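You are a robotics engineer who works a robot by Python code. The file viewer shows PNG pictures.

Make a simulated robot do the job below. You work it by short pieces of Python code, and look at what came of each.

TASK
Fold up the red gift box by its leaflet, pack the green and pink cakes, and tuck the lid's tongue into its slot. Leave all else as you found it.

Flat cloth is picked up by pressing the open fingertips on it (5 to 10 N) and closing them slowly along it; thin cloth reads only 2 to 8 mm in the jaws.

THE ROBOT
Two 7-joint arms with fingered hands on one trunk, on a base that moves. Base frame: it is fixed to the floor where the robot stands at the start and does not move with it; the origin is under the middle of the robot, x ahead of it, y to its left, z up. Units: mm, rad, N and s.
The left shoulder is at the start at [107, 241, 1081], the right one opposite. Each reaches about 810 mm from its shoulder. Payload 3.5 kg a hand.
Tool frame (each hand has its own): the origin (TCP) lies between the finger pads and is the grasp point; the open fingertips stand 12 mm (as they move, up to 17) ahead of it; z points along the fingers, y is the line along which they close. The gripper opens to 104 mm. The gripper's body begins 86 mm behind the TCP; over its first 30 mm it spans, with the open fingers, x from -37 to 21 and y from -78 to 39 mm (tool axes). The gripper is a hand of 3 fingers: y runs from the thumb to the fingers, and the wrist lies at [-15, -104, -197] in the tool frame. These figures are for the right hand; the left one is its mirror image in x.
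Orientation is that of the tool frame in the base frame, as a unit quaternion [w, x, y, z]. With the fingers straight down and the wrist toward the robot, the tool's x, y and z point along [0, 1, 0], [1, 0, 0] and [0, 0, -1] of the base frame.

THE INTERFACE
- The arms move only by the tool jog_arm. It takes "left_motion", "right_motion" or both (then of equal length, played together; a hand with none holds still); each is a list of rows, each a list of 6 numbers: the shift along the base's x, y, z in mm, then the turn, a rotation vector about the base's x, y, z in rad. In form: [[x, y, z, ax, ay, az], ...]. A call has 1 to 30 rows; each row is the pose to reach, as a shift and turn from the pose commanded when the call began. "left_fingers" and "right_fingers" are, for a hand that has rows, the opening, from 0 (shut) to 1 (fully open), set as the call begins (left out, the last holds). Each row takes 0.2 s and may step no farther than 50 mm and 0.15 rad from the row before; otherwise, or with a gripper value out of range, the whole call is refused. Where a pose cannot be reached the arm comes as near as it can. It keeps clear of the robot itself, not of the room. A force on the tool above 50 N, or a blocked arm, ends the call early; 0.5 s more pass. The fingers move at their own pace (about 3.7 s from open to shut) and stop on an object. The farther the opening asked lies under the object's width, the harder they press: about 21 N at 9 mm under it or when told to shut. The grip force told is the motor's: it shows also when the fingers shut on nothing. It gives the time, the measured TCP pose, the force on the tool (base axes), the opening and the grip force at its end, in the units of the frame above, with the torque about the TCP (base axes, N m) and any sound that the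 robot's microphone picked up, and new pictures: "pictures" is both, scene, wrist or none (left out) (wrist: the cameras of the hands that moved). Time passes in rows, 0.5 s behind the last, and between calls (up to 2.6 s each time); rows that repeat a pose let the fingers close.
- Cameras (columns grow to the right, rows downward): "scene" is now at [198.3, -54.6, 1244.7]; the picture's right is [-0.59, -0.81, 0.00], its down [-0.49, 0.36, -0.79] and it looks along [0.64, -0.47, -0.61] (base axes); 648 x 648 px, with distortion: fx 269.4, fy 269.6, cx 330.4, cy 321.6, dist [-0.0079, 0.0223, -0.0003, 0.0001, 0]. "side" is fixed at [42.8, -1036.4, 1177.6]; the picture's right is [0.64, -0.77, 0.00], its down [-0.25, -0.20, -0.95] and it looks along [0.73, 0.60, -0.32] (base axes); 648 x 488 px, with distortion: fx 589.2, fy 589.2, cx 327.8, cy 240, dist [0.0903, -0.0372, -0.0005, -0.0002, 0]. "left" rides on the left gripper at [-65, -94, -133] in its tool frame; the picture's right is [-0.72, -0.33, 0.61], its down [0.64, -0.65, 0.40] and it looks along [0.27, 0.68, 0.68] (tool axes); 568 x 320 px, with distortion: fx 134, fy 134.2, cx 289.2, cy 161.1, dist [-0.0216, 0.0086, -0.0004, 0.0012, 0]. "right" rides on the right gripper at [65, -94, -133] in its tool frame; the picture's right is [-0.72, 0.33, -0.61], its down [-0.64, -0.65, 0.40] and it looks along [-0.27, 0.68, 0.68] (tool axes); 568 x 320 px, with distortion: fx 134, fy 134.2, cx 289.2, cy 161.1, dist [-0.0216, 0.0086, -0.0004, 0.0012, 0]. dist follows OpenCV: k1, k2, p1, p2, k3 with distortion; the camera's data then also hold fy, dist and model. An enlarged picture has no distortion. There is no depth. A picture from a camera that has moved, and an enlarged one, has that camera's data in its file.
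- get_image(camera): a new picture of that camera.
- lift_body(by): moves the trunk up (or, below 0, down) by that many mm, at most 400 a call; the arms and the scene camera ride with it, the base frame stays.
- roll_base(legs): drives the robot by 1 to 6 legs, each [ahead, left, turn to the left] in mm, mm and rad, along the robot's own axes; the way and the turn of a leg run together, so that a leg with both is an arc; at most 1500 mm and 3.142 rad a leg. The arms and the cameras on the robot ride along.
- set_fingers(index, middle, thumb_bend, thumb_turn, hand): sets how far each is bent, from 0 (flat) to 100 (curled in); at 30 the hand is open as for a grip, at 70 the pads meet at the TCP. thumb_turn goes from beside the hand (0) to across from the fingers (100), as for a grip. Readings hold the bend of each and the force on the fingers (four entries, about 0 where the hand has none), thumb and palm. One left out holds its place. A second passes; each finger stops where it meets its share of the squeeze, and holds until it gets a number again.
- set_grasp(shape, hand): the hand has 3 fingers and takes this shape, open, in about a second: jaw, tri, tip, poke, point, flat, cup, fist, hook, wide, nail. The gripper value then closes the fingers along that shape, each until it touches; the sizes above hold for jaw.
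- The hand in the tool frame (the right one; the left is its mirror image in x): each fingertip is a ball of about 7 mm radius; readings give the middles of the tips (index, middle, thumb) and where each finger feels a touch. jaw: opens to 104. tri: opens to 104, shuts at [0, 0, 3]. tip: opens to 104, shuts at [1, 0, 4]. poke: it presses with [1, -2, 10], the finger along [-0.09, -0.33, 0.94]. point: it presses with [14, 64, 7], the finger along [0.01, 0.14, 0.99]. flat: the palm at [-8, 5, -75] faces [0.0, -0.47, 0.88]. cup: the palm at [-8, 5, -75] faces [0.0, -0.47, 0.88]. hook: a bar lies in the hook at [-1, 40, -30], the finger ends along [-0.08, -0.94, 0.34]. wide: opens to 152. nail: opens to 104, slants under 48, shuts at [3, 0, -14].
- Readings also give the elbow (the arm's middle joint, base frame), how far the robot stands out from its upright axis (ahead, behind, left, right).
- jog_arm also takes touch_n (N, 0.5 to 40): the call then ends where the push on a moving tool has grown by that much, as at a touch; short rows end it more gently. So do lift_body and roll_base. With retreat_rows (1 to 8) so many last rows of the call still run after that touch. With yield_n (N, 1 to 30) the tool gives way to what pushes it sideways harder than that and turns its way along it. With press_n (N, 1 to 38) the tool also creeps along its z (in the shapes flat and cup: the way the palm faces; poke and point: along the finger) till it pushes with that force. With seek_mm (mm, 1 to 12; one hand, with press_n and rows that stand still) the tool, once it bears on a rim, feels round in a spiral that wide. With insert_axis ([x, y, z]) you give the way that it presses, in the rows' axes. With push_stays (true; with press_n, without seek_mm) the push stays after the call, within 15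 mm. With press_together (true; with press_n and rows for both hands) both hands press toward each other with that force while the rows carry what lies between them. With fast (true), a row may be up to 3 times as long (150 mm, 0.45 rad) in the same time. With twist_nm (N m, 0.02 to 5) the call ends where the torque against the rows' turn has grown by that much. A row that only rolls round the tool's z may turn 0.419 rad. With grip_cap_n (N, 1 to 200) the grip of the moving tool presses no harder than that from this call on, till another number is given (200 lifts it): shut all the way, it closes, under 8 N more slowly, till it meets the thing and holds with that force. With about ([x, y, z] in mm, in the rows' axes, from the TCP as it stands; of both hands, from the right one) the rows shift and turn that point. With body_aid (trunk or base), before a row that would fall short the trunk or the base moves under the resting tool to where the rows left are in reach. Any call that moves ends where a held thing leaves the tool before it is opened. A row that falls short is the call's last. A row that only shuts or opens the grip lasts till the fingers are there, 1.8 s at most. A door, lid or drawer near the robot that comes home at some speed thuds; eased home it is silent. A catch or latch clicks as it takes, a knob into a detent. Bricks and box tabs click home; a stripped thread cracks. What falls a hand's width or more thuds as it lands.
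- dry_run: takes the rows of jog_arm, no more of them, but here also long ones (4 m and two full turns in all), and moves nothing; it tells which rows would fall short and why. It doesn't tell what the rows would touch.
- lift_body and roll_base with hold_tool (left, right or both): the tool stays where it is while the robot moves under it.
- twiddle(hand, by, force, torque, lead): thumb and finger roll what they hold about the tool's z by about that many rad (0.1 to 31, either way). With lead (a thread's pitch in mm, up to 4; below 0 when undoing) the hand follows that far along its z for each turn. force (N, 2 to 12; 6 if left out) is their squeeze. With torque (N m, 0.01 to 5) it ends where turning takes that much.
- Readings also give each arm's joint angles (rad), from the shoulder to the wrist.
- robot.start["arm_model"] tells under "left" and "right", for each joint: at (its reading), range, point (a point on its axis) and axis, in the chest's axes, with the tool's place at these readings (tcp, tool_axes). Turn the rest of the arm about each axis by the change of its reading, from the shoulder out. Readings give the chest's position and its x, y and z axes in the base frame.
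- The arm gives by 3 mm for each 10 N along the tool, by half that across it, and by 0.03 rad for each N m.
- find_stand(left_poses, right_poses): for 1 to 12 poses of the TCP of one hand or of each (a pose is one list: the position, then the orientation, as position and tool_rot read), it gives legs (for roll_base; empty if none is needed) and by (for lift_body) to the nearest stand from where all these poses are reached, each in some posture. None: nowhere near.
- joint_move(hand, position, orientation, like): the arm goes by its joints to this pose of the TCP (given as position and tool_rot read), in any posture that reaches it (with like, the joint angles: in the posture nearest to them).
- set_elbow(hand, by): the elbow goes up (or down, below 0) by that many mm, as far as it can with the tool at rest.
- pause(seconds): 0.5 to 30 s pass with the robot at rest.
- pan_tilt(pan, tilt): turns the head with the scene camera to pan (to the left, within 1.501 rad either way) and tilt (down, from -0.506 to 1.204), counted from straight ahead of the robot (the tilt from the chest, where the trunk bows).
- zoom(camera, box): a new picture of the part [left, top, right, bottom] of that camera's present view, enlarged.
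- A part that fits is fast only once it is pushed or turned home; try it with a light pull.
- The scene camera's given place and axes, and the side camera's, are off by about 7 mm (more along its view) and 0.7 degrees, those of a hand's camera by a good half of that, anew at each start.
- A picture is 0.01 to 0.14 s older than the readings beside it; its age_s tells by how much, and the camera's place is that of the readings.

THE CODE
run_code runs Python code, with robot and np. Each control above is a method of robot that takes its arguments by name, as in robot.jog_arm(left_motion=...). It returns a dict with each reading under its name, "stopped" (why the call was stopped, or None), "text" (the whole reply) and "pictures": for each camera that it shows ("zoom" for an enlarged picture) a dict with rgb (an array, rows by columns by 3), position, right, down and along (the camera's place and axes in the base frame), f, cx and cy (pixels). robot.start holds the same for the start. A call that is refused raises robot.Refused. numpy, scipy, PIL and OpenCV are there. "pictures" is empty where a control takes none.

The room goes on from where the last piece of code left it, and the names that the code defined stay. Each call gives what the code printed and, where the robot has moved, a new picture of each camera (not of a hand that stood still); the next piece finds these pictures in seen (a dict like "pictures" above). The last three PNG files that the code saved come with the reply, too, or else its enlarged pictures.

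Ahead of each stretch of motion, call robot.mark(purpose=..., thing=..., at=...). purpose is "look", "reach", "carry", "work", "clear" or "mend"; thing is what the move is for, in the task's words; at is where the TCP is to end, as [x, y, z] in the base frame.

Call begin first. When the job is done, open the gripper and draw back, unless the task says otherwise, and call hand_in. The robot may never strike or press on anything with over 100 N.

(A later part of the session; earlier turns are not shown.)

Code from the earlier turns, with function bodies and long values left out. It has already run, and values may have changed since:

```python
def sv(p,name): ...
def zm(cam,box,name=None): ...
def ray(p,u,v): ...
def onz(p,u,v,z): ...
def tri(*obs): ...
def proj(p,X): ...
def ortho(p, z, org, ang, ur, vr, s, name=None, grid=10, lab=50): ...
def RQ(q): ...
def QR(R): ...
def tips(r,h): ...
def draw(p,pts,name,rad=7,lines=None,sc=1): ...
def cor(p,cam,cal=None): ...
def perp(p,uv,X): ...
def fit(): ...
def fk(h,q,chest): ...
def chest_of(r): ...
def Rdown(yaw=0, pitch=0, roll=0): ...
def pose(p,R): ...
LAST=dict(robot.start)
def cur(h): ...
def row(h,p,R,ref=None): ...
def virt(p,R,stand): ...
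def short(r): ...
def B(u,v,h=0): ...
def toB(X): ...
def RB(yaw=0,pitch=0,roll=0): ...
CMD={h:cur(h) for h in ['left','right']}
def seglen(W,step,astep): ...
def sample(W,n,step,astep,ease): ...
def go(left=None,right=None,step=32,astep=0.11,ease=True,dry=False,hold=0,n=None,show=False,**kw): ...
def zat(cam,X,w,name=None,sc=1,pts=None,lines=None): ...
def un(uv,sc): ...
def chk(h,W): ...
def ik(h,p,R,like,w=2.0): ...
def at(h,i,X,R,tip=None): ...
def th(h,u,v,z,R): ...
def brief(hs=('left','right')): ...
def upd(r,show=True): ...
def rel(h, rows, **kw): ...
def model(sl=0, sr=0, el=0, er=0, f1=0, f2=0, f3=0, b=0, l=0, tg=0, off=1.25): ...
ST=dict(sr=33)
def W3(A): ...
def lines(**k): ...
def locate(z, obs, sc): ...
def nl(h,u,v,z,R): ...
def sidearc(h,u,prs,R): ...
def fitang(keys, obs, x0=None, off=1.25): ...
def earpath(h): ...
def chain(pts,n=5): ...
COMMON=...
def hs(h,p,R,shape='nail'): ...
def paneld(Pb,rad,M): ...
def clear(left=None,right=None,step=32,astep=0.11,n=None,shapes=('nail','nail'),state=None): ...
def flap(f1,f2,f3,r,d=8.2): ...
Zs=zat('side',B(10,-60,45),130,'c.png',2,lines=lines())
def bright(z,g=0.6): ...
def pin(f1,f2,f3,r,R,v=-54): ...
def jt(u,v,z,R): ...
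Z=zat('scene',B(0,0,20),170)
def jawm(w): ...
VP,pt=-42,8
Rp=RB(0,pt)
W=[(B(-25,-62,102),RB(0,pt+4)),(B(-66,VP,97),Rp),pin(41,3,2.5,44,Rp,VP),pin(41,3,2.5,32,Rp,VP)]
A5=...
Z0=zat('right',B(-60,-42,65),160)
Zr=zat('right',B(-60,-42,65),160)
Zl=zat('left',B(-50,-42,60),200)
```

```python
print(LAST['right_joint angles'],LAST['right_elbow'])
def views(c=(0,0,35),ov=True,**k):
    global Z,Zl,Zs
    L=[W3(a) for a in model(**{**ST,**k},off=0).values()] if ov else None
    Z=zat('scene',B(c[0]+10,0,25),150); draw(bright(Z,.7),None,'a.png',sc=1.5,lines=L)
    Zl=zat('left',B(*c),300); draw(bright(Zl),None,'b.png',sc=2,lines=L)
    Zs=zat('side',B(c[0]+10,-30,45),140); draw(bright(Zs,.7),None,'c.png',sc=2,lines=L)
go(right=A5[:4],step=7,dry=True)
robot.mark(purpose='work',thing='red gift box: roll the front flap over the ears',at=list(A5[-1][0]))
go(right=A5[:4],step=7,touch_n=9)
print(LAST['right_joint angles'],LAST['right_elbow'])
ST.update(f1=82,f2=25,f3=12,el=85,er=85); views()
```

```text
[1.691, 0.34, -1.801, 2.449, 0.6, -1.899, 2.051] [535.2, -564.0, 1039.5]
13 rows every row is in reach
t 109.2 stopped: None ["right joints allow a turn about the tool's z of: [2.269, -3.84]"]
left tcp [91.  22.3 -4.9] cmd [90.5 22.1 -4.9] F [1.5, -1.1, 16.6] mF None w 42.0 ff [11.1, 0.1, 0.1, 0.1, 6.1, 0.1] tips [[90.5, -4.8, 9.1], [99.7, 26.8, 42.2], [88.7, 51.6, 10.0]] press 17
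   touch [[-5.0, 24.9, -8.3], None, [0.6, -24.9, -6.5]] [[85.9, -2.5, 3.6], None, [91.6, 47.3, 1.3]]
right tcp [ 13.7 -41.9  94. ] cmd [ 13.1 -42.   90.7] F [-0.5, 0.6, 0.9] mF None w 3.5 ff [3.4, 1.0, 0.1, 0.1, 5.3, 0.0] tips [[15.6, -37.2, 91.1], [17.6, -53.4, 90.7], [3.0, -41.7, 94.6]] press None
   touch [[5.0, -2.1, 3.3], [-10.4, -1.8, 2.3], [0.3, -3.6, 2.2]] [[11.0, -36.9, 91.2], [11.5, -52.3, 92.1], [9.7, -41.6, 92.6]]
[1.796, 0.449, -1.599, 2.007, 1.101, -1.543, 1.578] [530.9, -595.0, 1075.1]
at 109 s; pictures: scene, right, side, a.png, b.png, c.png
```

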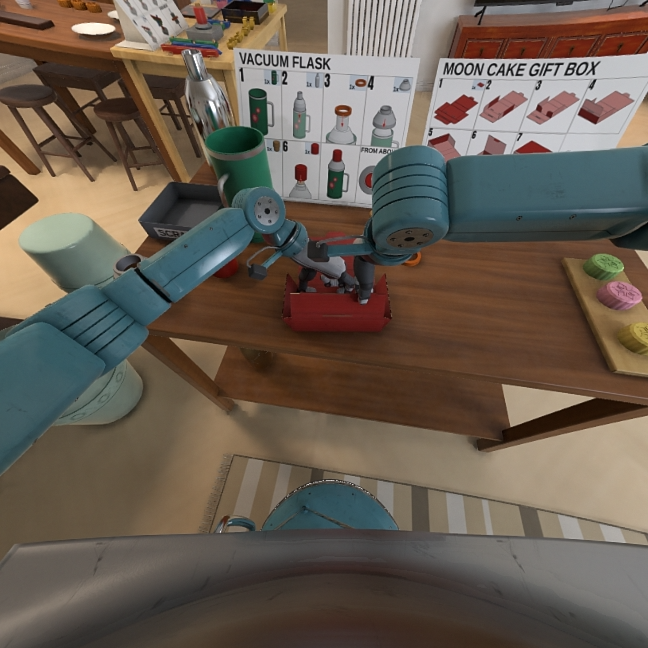

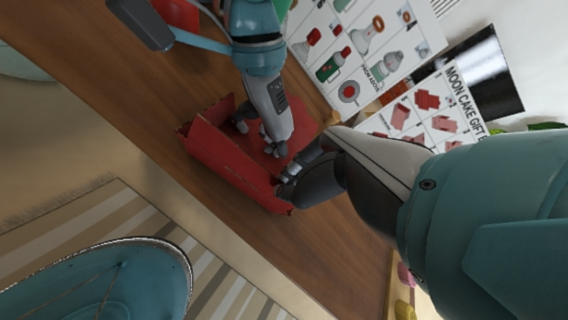

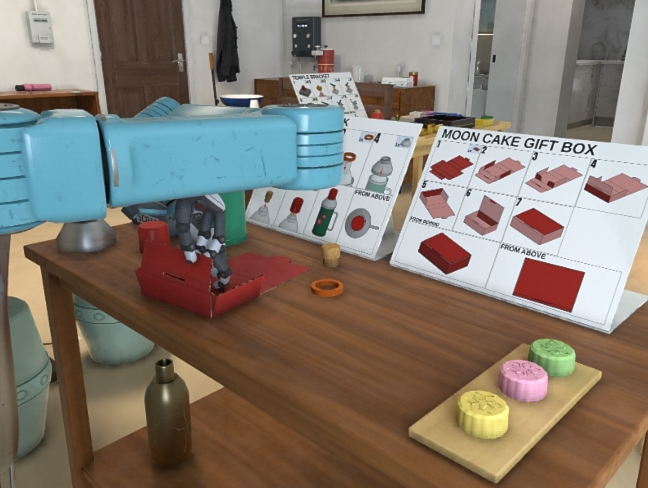

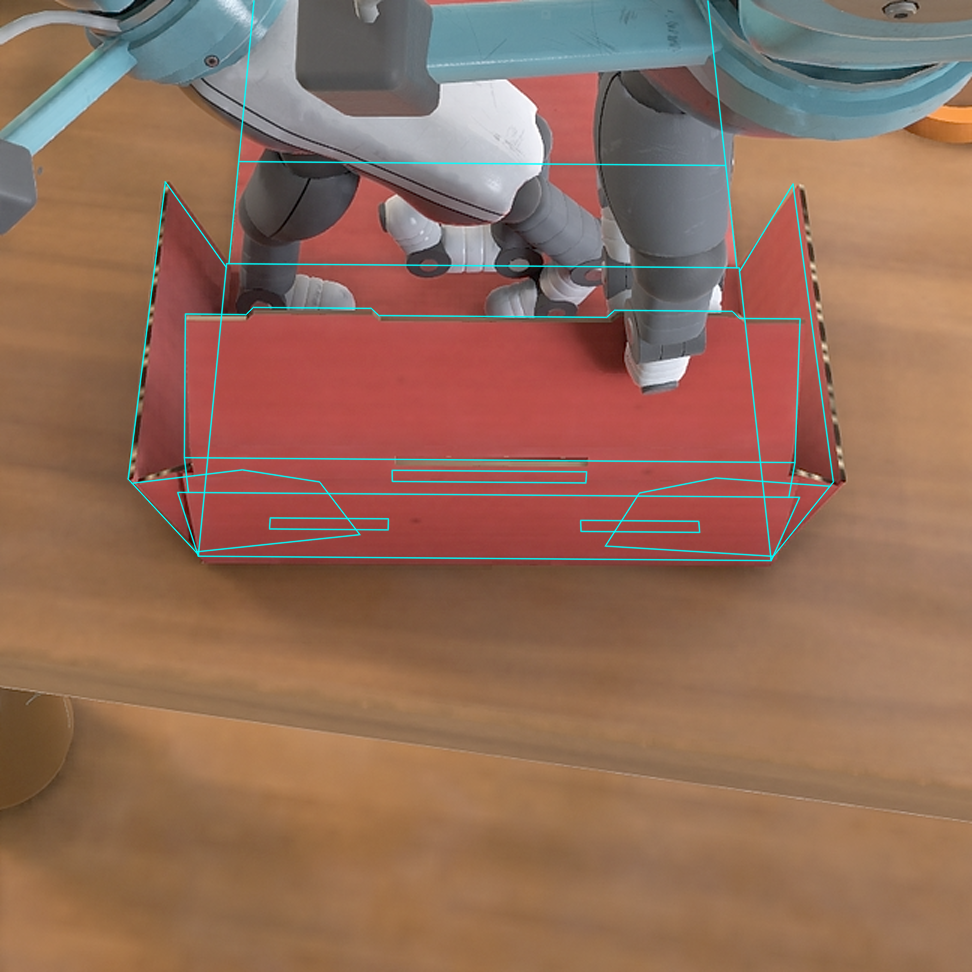

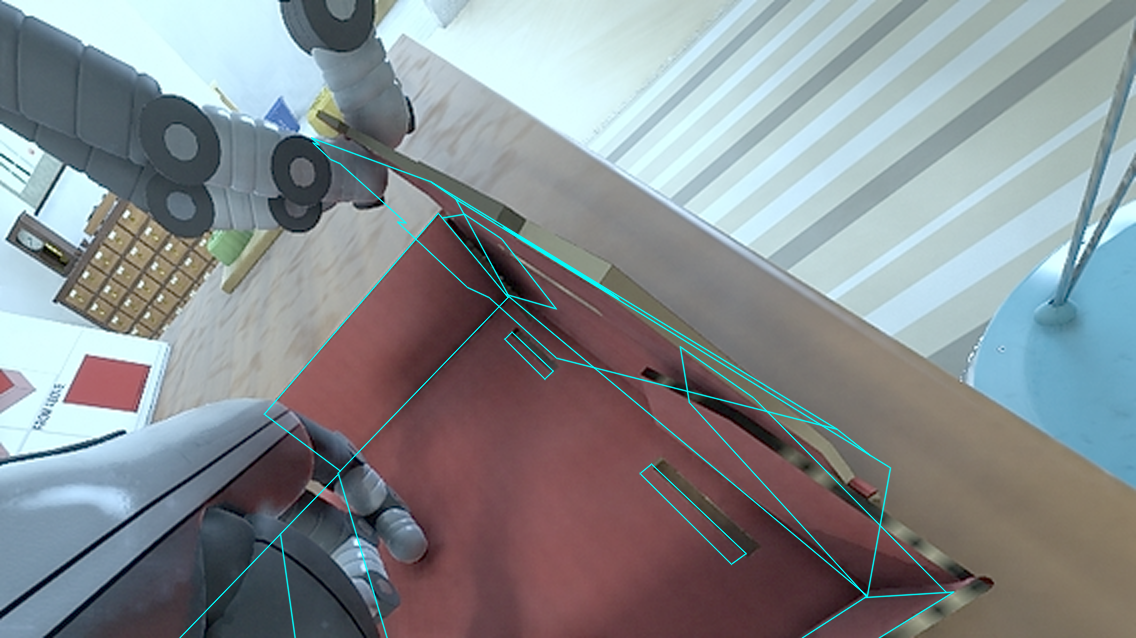

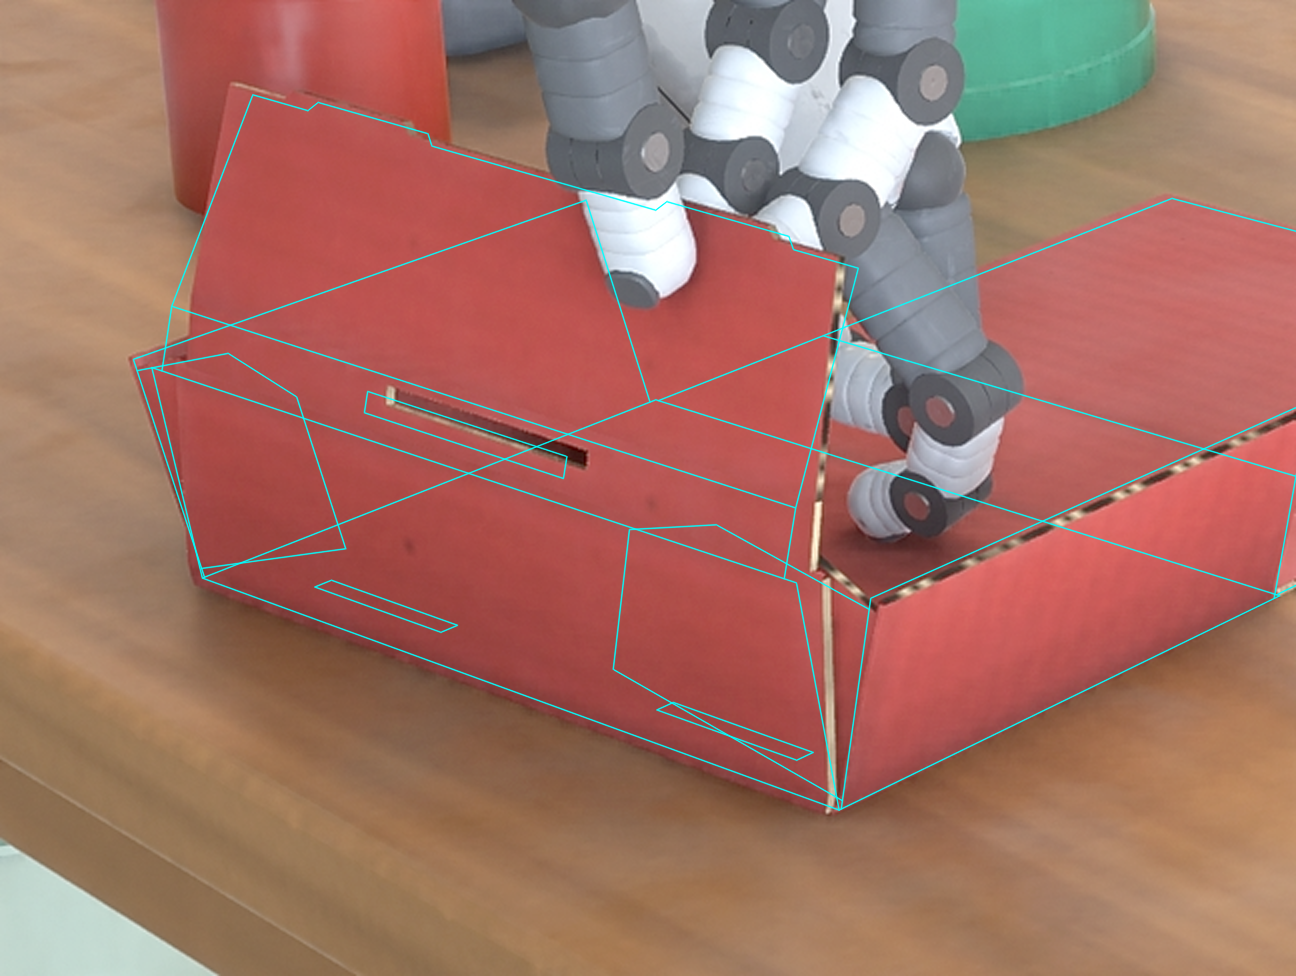

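```python
JT=np.array([0,-2.8,2.5]); CMD['right']=cur('right')
W=[pin(87,20,10,32.5,RB(0,-16),VP),pin(85,32,14,32,RB(0,-22),VP),pin(85,42,15,31.5,RB(0,-27),VP)]
clear(right=W,step=6,shapes=('nail',jawm(5)))
go(right=W,step=3.5,astep=0.04,touch_n=12)
ST.update(f1=86,f2=40,f3=14,el=95,er=95); views()
```

```text
0 hands 33  | right [ 16. -42.  92.] [('inner', -2), ('top', 25)]
 1 hands 27  | right [ 21. -42.  88.] [('inner', -7), ('top', 23)]
 2 hands 21  | right [ 25. -42.  84.] [('inner', -10), ('top', 23)]
 3 hands 17  | right [ 29. -42.  80.] [('inner', -9), ('top', 22)]
 4 hands 15  | right [ 31. -42.  77.] [('inner', -7), ('top', 23)]
t 111.1 stopped: None ["right joints allow a turn about the tool's z of: [0.873, -2.269]"]
left tcp [90.5 22.4 -4.7] cmd [90.5 22.1 -4.9] F [0.7, -0.8, 18.4] mF None w 42.2 ff [8.4, 0.1, 0.0, 0.0, 9.3, 0.1] tips [[90.0, -4.7, 9.2], [99.2, 26.8, 42.4], [88.4, 51.1, 10.2]] press 17
   touch [[-4.4, 25.3, -5.8], None, [0.6, -24.0, -6.8]] [[86.0, -2.8, 1.2], None, [91.2, 46.5, 2.0]]
right tcp [ 31.  -42.9  76.8] cmd [ 31.5 -42.   77.4] F [0.0, 2.1, 4.4] mF None w 2.9 ff [4.4, 1.2, 0.0, 0.0, 8.2, 0.0] tips [[31.4, -37.6, 72.0], [34.5, -54.0, 71.3], [22.2, -42.2, 79.7]] press None
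   touch [[5.0, 0.1, 0.0], [-11.6, -1.1, 0.9], [0.4, -3.3, 4.0]] [[31.1, -37.9, 76.8], [29.6, -54.5, 76.4], [26.2, -42.5, 74.7]]
at 111 s; pictures: scene, right, side, a.png, b.png, c.png
```

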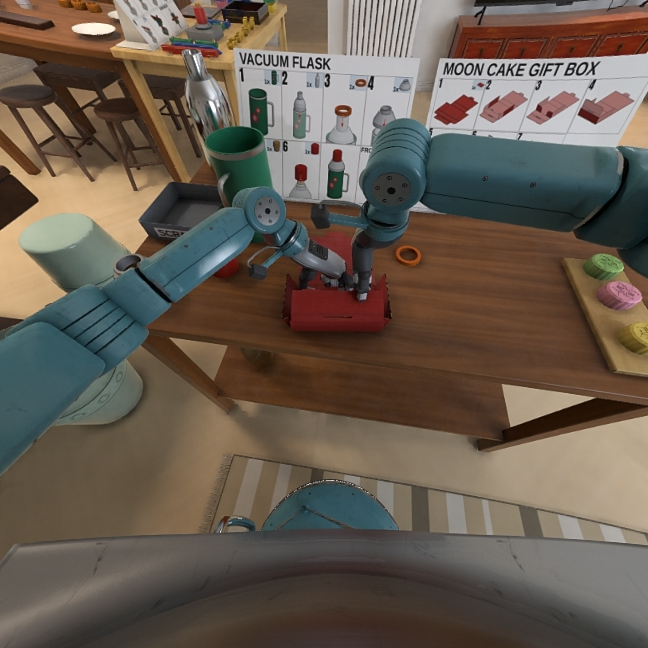

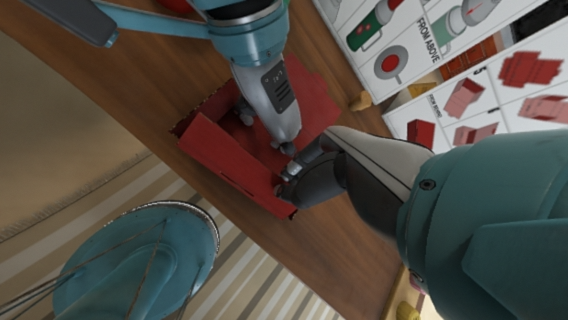

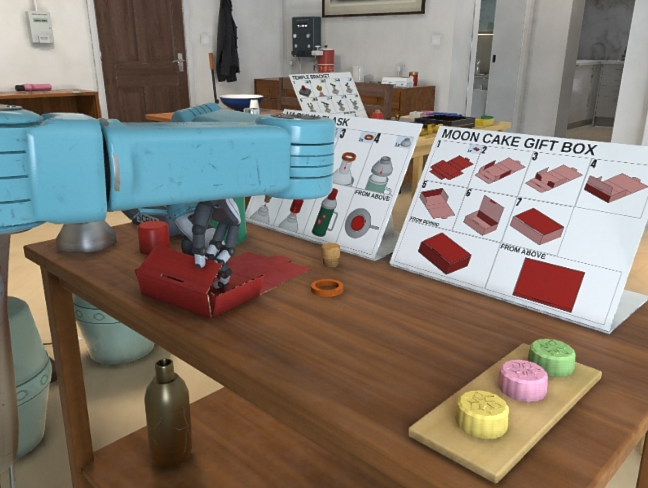

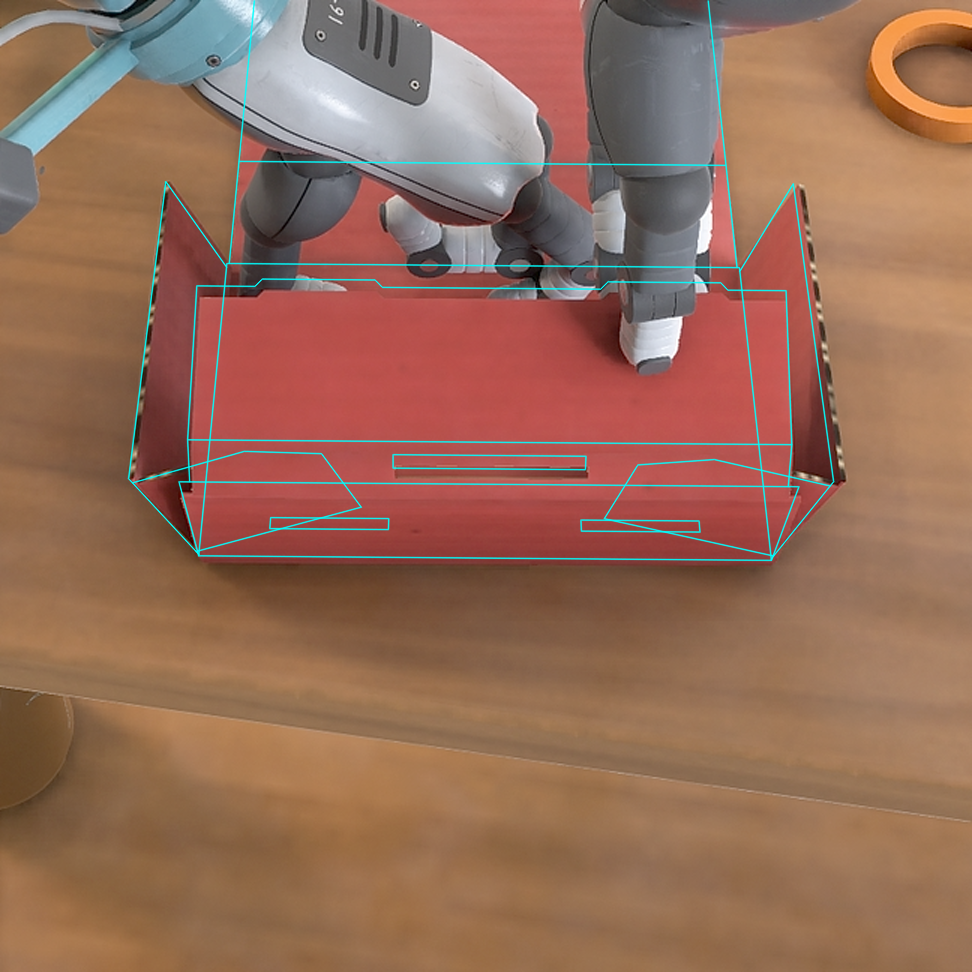

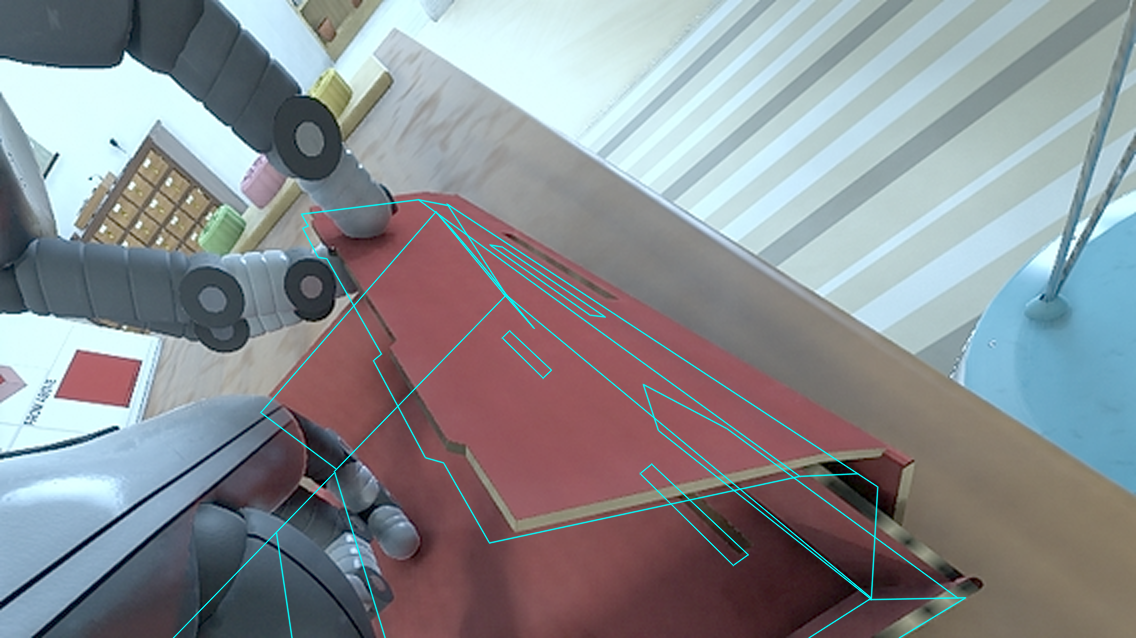

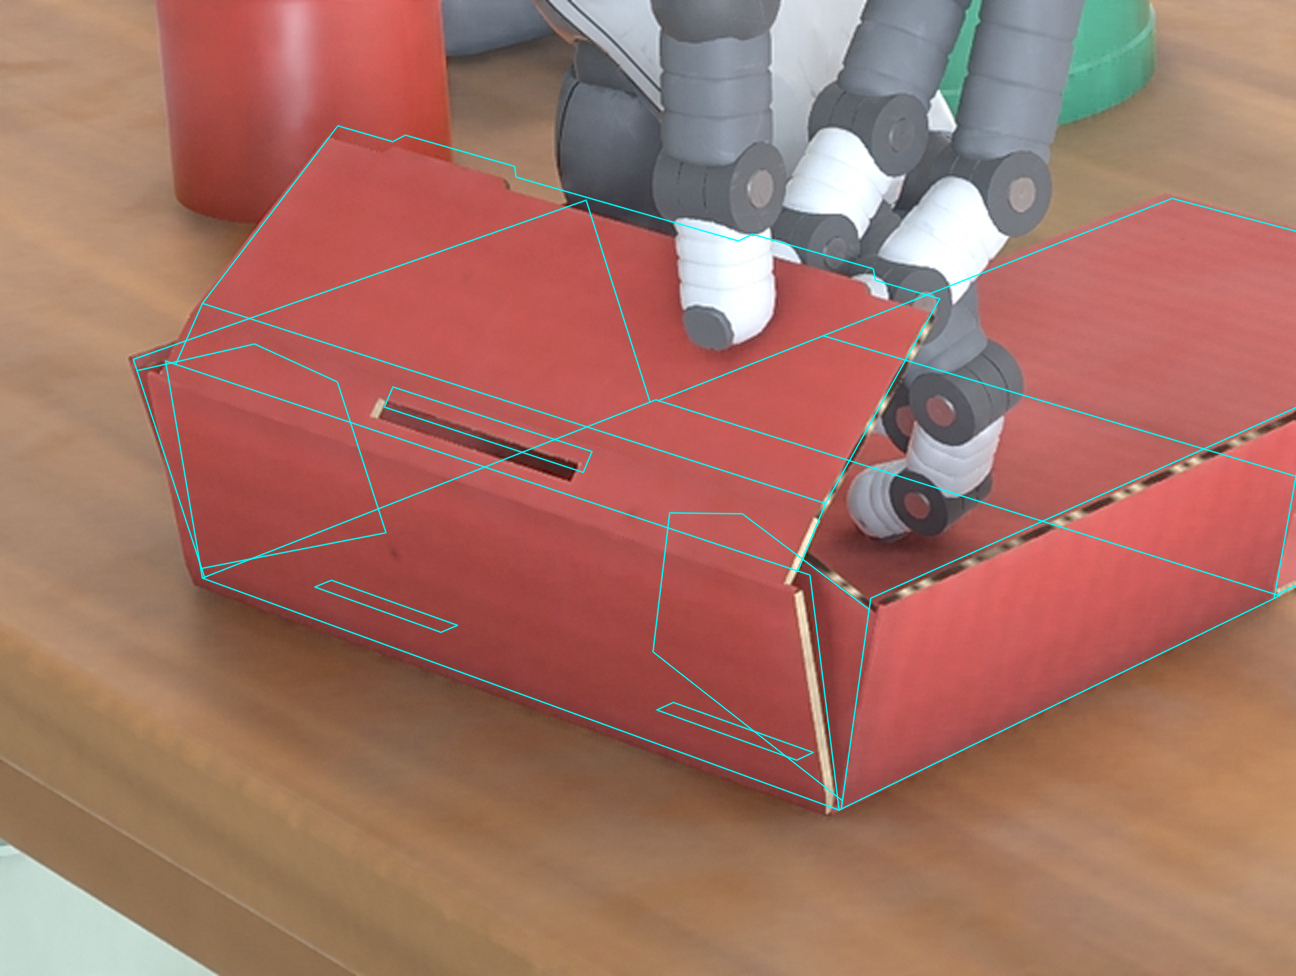

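```python
W=[pin(86,54,12,31.5,RB(0,-29),VP),pin(87,64,12,31.5,RB(0,-30),VP)]
clear(right=W,step=5,shapes=('nail',jawm(5)))
W=[pin(86,54,12,31.5,RB(0,-26),VP),pin(87,64,12,31.5,RB(0,-24),VP)]
clear(right=W,step=5,shapes=('nail',jawm(5)))
```

```text
0 hands 14  | right [ 34. -42.  75.] [('inner', -7), ('top', 19)]
 1 hands 11  | right [ 37. -42.  71.] [('inner', -8), ('top', 19)]
 2 hands 8  | right [ 40. -42.  66.] [('inner', -10), ('top', 19)]
 3 hands 6  | right [ 42. -42.  63.] [('inner', -10), ('top', 20)]
 0 hands 14  | right [ 34. -42.  75.] [('inner', -7), ('top', 19)]
 1 hands 13  | right [ 37. -42.  71.] [('inner', -8), ('top', 19)]
 2 hands 10  | right [ 40. -42.  67.] [('inner', -9), ('top', 19)]
 3 hands 8  | right [ 42. -42.  64.] [('inner', -9), ('top', 20)]
at 111 s; pictures: none, as the robot has not moved
```

```python
go(right=W,step=3.5,touch_n=8)
ST.update(f1=85,f2=68,f3=10); views(ov=False)
```

```text
t 112.7 stopped: None ["right joints allow a turn about the tool's z of: [0.873, -2.269]"]
left tcp [90.7 21.7 -4.5] cmd [90.5 22.1 -4.9] F [1.5, -2.2, 17.5] mF None w 43.0 ff [6.0, 0.0, 0.0, 0.0, 11.9, 0.0] tips [[90.1, -5.4, 9.3], [99.3, 26.0, 42.6], [87.3, 52.4, 10.7]] press 17
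   touch [[-4.9, 23.8, -5.8], None, [0.3, -24.7, -5.9]] [[85.7, -2.1, 1.4], None, [90.9, 46.4, 1.3]]
right tcp [ 42.8 -41.5  65.7] cmd [ 41.7 -42.   63.6] F [1.3, 2.2, 10.3] mF None w 1.8 ff [8.2, 2.4, 0.0, 0.1, 20.0, 0.0] tips [[46.5, -35.8, 59.6], [45.9, -52.0, 59.8], [32.5, -42.0, 67.8]] press None
   touch [[5.5, 5.4, -3.3], [-11.0, 2.4, -0.6], [-1.1, -6.9, 6.3]] [[49.1, -36.0, 66.5], [45.2, -52.5, 65.3], [33.9, -42.6, 62.8]]
at 113 s; pictures: scene, right, side, a.png, b.png, c.png
```

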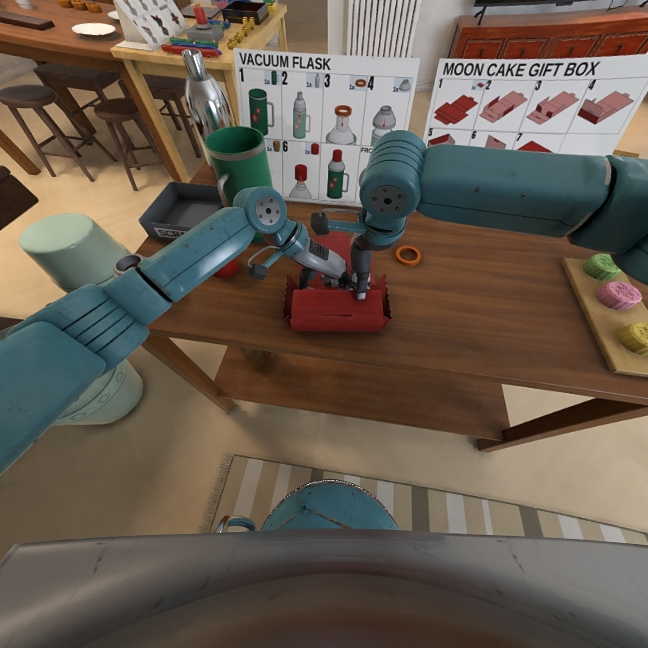

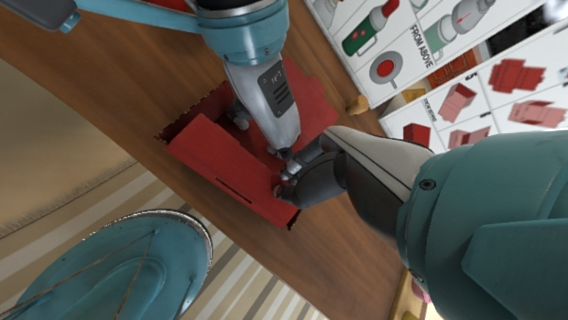

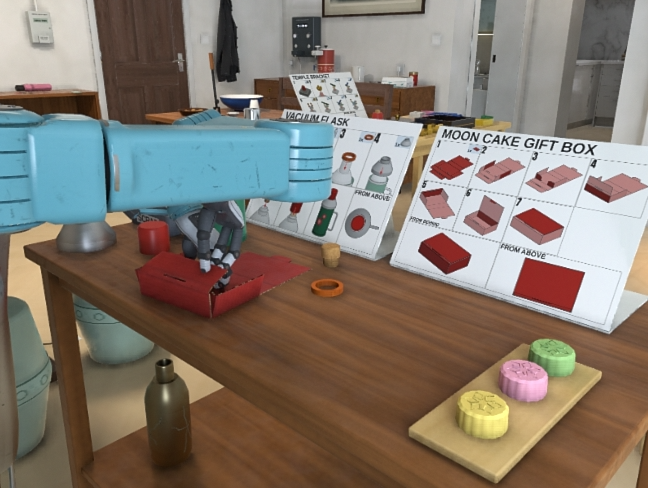

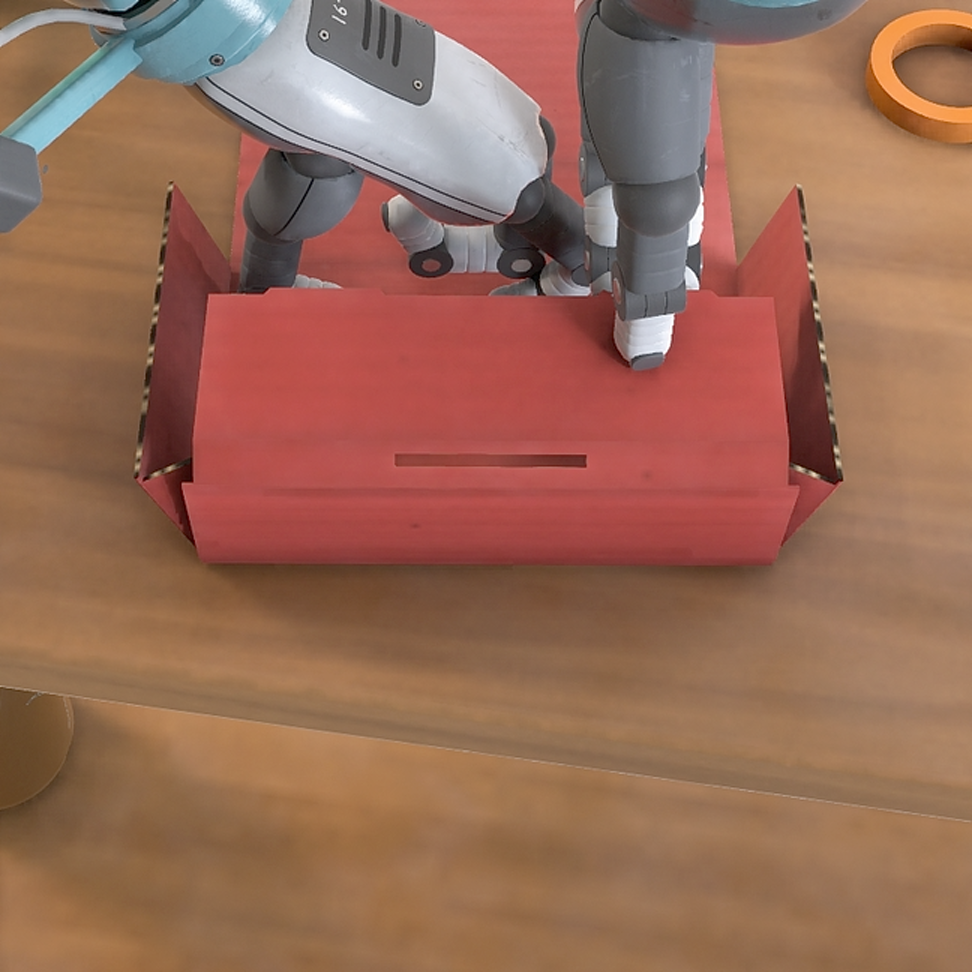

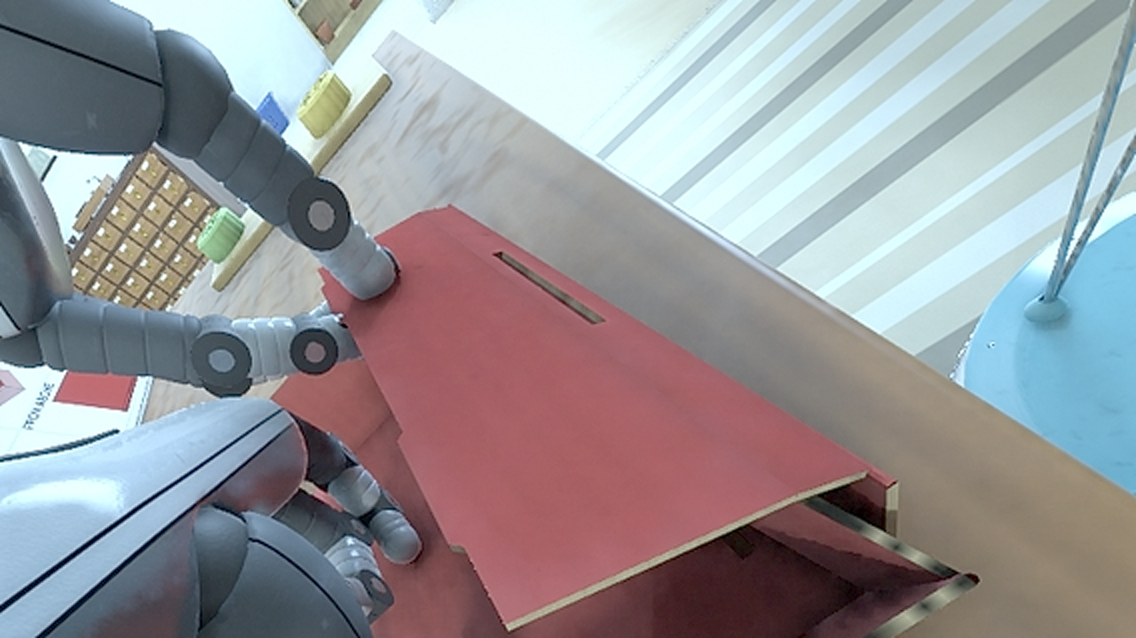

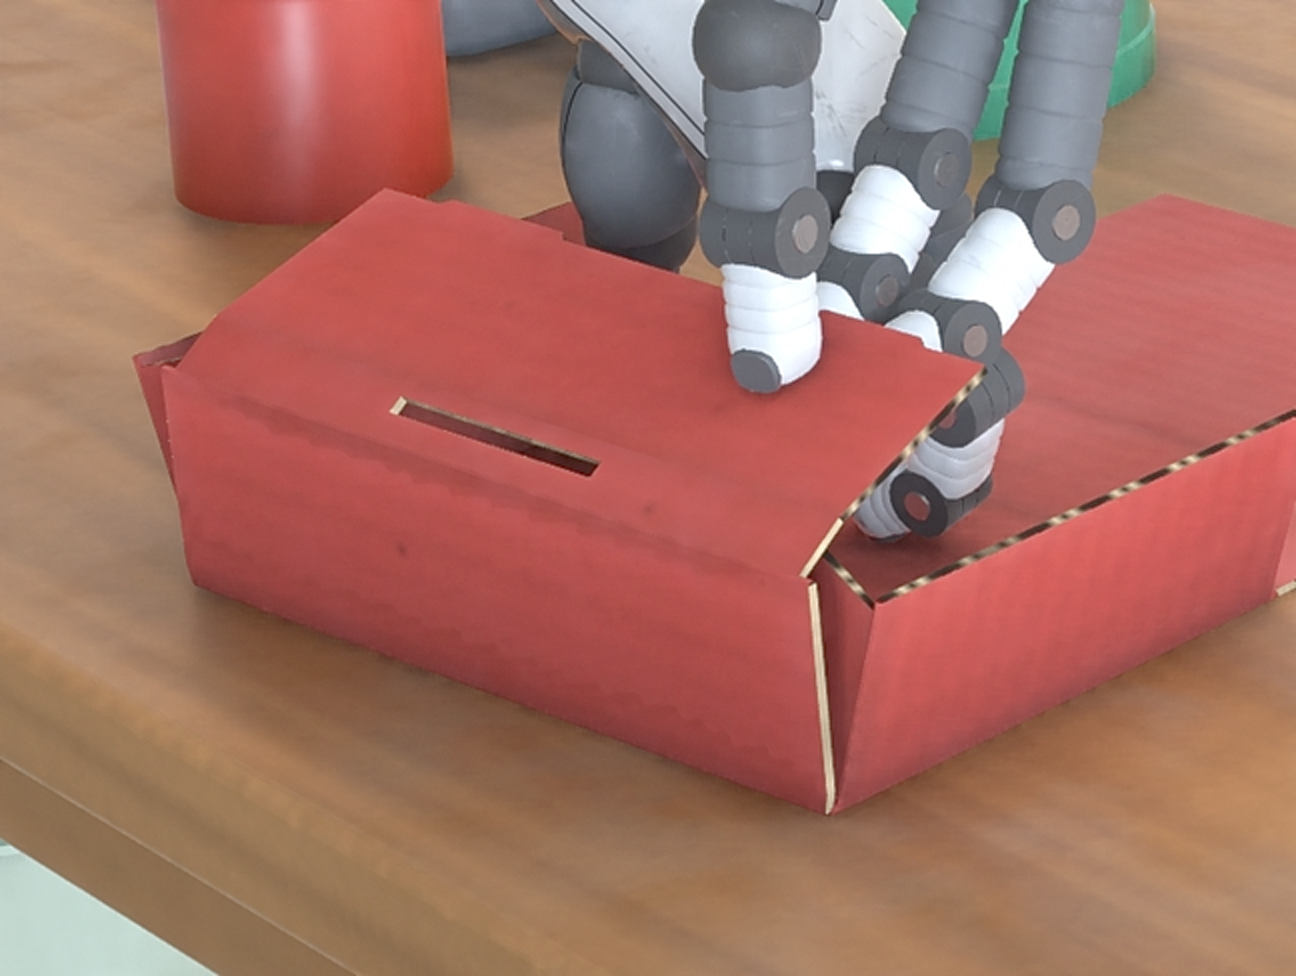

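```python
def fitfront(s,sc=None):
    obs=[(Zs,2,'front',2,s[0]),(Zs,2,'top',2,s[1]),(Zs,2,'inner',10,s[2]),(Zs,2,'front',1,s[3]),(Zs,2,'top',1,s[4]),(Zs,2,'inner',1,s[5])]
    if sc: obs+=[(Z,1.5,'front',1,sc[0]),(Z,1.5,'front',2,sc[1]),(Z,1.5,'inner',1,sc[2]),(Z,1.5,'inner',10,sc[3])]
    fitang(['f1','f2','f3'],[o for o in obs if o[4] is not None],off=-1.25)
fitfront([(808,584),(835,523),(985,365),(165,366),(212,316),(385,188)],[(182,483),(799,486),(208,294),(773,296)])
fitang(['sl','sr'],[(Z,1.5,'sideL',1,(138,476)),(Z,1.5,'sideL',2,(171,182)),(Z,1.5,'sideR',1,(840,481)),(Z,1.5,'sideR',2,(798,185))],off=0)
def tipm(w):
    y=w/2+7.5
    return np.array(COMMON+chain([(0,-y,3,8),(0,-(0.62*y+14),-19,10),(1,-(0.3*y+27),-47,12),(3,-42,-90,17)])+chain([(1,y,4,7.5),(2,y+3+(59-y)*0.13,-13,8),(4,y+1+(59-y)*0.5,-37,9),(10,28,-76,11)])+chain([(-9,-4,-47.7,7.5),(-10,2,-30,8),(-12,31,-29,9),(-15,30,-76,11)]))
LT=np.array([0,-38.5,3.])
def lt(u,v,z,R): return at('left',2,B(u,v,z),R,LT)
Rb=[(CMD['right'][0]+B(-2.5,0,6)-B(0,0,0),RB(0,-24))]
sv_=CMD['left']; CMD['left']=cur('left')
L1w=[(B(91,23,3),RB(-90,0)),(B(132,27,5),RB(-88,0)),(B(136,50,12),RB(-84,6)),(B(132,84,40),RB(-84,18))]
clear(left=L1w,step=10,shapes=('nail',jawm(5))); go(left=L1w,dry=True)
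for p,R in L1w:
    x,rad=hs('left',p,R); hd=np.linspace([786,-18,835],[786,-18,928],8); print('handle',(np.linalg.norm(x[:,None]-hd[None],axis=2)-rad[:,None]).min()-6)
CMD['left']=L1w[-1]
L2w=[lt(100,120,46,RB(-88,28)),lt(40,116,44,RB(-90,29)),lt(30,108,42,RB(-90,29))]
clear(left=L2w,step=12,shapes=(tipm(62),jawm(5)),state=dict(f2=ST['f2']-5))
CMD['left']=cur('left'); chk('left',L1w+L2w+[lt(30,95,40,RB(-90,29)),lt(42,95,12,RB(-90,27))])
```

```text
{'sr': 76, 'sl': 70, 'el': 95, 'er': 95, 'f1': 85.8, 'f2': 68.0, 'f3': 5.5} [1.3 1.5 0.2 1.2 1.  0.5 1.3 1.3 0.8 0.3]
{'sr': 73.3, 'sl': 73.2, 'el': 95, 'er': 95, 'f1': 85.8, 'f2': 68.0, 'f3': 5.5} [0.6 0.9 0.4 0.2]
 0 hands 6  | left [91. 23.  1.] [('floor', 5), ('sideL', 6)]
 1 hands 7  | left [97. 24.  3.] [('sideL', 6), ('floor', 7)]
 2 hands 10  | left [107.  25.   4.] [('sideL', 5), ('floor', 8)]
 3 hands 15  | left [117.  26.   4.] [('sideL', 5), ('back', 8)]
 4 hands 23  | left [129.  27.   5.] [('back', 9), ('sideL', 9)]
 5 hands 34  | left [134.  36.   8.] [('sideL', 6), ('back', 11)]
 6 hands 44  | left [136.  48.  11.] [('sideL', 5), ('back', 12)]
 7 hands 49  | left [135.  58.  18.] [('sideL', 8), ('back', 18)]
 8 hands 54  | left [134.  66.  25.] [('sideL', 8), ('back', 25)]
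 9 hands 59  | left [133.  73.  31.] [('sideL', 9), ('back', 32)]
10 hands 64  | left [133.  79.  36.] [('sideL', 11), ('back', 39)]
11 hands 68  | left [132.  84.  40.] [('sideL', 14), ('back', 44)]
5 rows every row is in reach
handle 95.77628636514191
handle 67.50749544174074
handle 42.93187861573206
handle 36.68302957584186
 0 hands 69  | left [127.  85.  45.] [('sideL', 15), ('back', 34)]
 1 hands 68  | left [119.  85.  51.] [('sideL', 13), ('floor', 37)]
 2 hands 67  | left [110.  86.  59.] [('sideL', 11), ('floor', 42)]
 3 hands 68  | left [99. 87. 67.] [('sideL', 11), ('inner', 44)]
 4 hands 69  | left [85. 86. 66.] [('sideL', 10), ('inner', 30)]
 5 hands 69  | left [70. 86. 66.] [('sideL', 9), ('inner', 15)]
 6 hands 70  | left [56. 85. 66.] [('inner', 3), ('sideL', 8)]
 7 hands 72  | left [44. 84. 65.] [('inner', 0), ('sideL', 7)]
 8 hands 69  | left [36. 80. 64.] [('inner', 3), ('sideL', 3)]
 9 hands 65  | left [30. 76. 63.] [('sideL', -1), ('inner', 4)]
every row is in reach
at 113 s; pictures: scene, side
```

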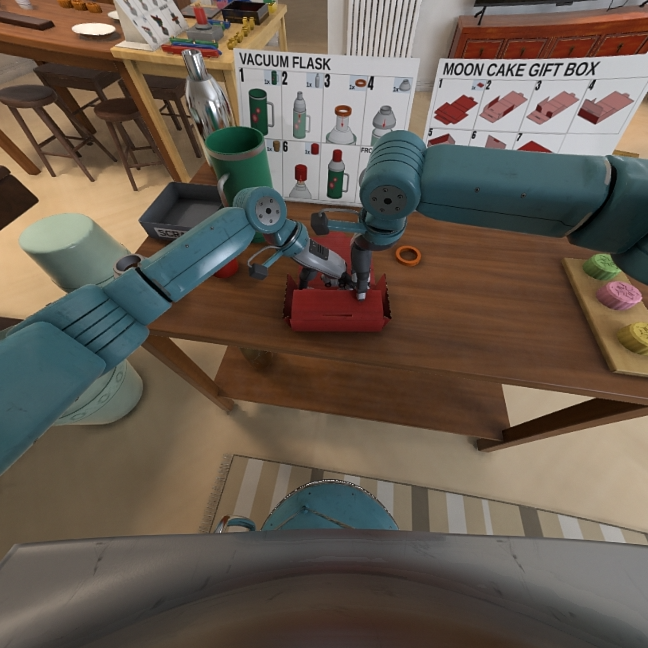

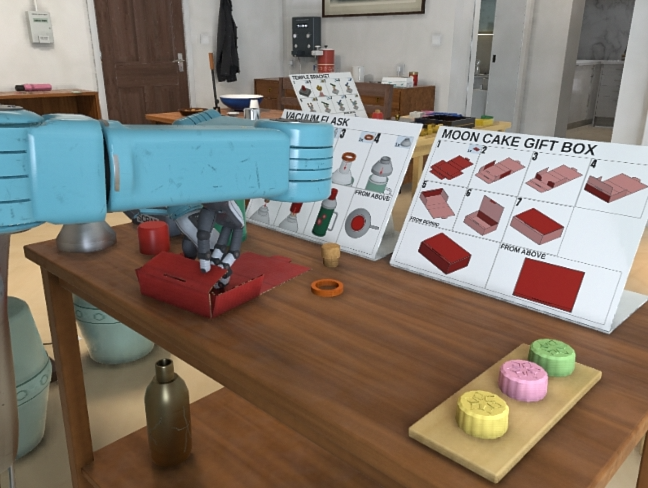

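```python
robot.mark(purpose='reach',thing='red gift box: outside of the left wall, to square it',at=list(lt(30,112,48,RB(-90,29))[0]))
rel('right',[[-0.5,0,1.5],[-1,0,3],[-1.5,0,4.5]])
CMD['left']=(B(90.5,22.5,-14),cur('left')[1])
go(left=L1w,step=12)
CMD['left']=cur('left')
L2w=[lt(100,120,54,RB(-88,28)),lt(45,117,54,RB(-90,29)),lt(30,113,50,RB(-90,29))]
go(left=L2w,step=13,left_fingers=0.6)
print(LAST['left_fingertips'])
views(ov=False)
```

```text
t 113.7 stopped None []
left tcp [90.6 19.9 -4. ] cmd [90.7 21.7 -4.5] F [-1.0, 0.6, 17.8] mF None w 42.2 ff [2.9, 0.0, 0.0, 0.1, 14.4, 0.1] tips [[89.7, -6.4, 10.0], [99.8, 23.4, 43.7], [87.3, 50.5, 11.3]] press 17
   touch [[-5.2, 22.3, -7.6], None, [0.9, -24.6, -6.1]] [[85.4, -2.4, 3.6], None, [91.5, 44.5, 2.1]]
right tcp [ 40.1 -43.1  70. ] cmd [ 40.2 -42.   68.1] F [0.5, 1.6, 6.2] mF None w 1.8 ff [6.9, 1.8, 0.0, 0.1, 13.9, 0.0] tips [[43.8, -37.4, 63.9], [43.2, -53.6, 64.1], [29.7, -43.6, 72.1]] press None
   touch [[7.0, 4.3, -4.0], [-10.2, 1.2, -0.3], [0.1, -6.1, 4.9]] [[45.7, -36.1, 71.9], [41.3, -53.3, 69.8], [32.5, -43.0, 68.0]]
t 115.4 stopped: stopped in row 4 (left hand): the held thing left the tool; the commanded pose is now the measured one ["left joints allow a turn about the tool's z of: [0.698, -1.396]", 'stopped in row 4 (left hand): the held thing left the tool; the commanded pose is now the measured one']
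left tcp [105.7  25.    4.4] cmd [105.7  25.    4.4] F [0.4, 0.1, 0.2] mF None w 41.0 ff [0.0, 0.0, 0.1, 0.0, 0.1, 0.0] tips [[105.1, -3.5, 17.2], [115.4, 28.4, 51.6], [104.3, 53.6, 20.6]] press None
right tcp [ 42.6 -42.4  71.1] cmd [ 40.2 -42.   68.1] F [-1.6, 0.5, 4.4] mF None w 2.8 ff [6.2, 1.2, 0.1, 0.0, 10.8, 0.0] tips [[45.2, -36.6, 66.2], [45.8, -52.9, 65.2], [32.3, -42.9, 73.3]] press None
   touch [[6.4, 4.7, -4.6], [-10.6, -0.8, -0.3], [-0.3, -6.4, 4.5]] [[48.8, -36.0, 73.4], [42.0, -53.0, 71.7], [35.0, -42.7, 69.6]]
t 118.4 stopped: None ["left joints allow a turn about the tool's z of: [2.443, -3.316]"]
left tcp [29.2 79.8 70.1] cmd [30.  80.8 71.3] F [-0.3, -0.3, -0.1] mF None w 62.5 ff [0.0, 0.0, 0.1, 0.0, 0.1, 0.0] tips [[29.7, 47.9, 90.3], [39.0, 105.9, 109.5], [28.6, 115.6, 54.5]] press None
right tcp [ 42.7 -42.1  71.1] cmd [ 40.2 -42.   68.1] F [-0.6, 1.5, 3.8] mF None w 2.0 ff [5.9, 1.4, 0.0, 0.0, 11.0, 0.0] tips [[44.2, -36.9, 65.4], [45.8, -52.6, 65.2], [32.3, -42.6, 73.3]] press None
   touch [[4.9, 3.2, -4.0], [-12.6, 1.1, 1.1], [0.2, -5.9, 4.8]] [[47.2, -37.2, 73.4], [43.2, -54.7, 69.7], [35.3, -41.9, 69.2]]
[[0.4, 37.7, -2.1], [9.6, -3.6, -47.2], [-0.5, -38.9, -3.9]]
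at 118 s; pictures: scene, right, left, side, a.png, b.png, c.png
```

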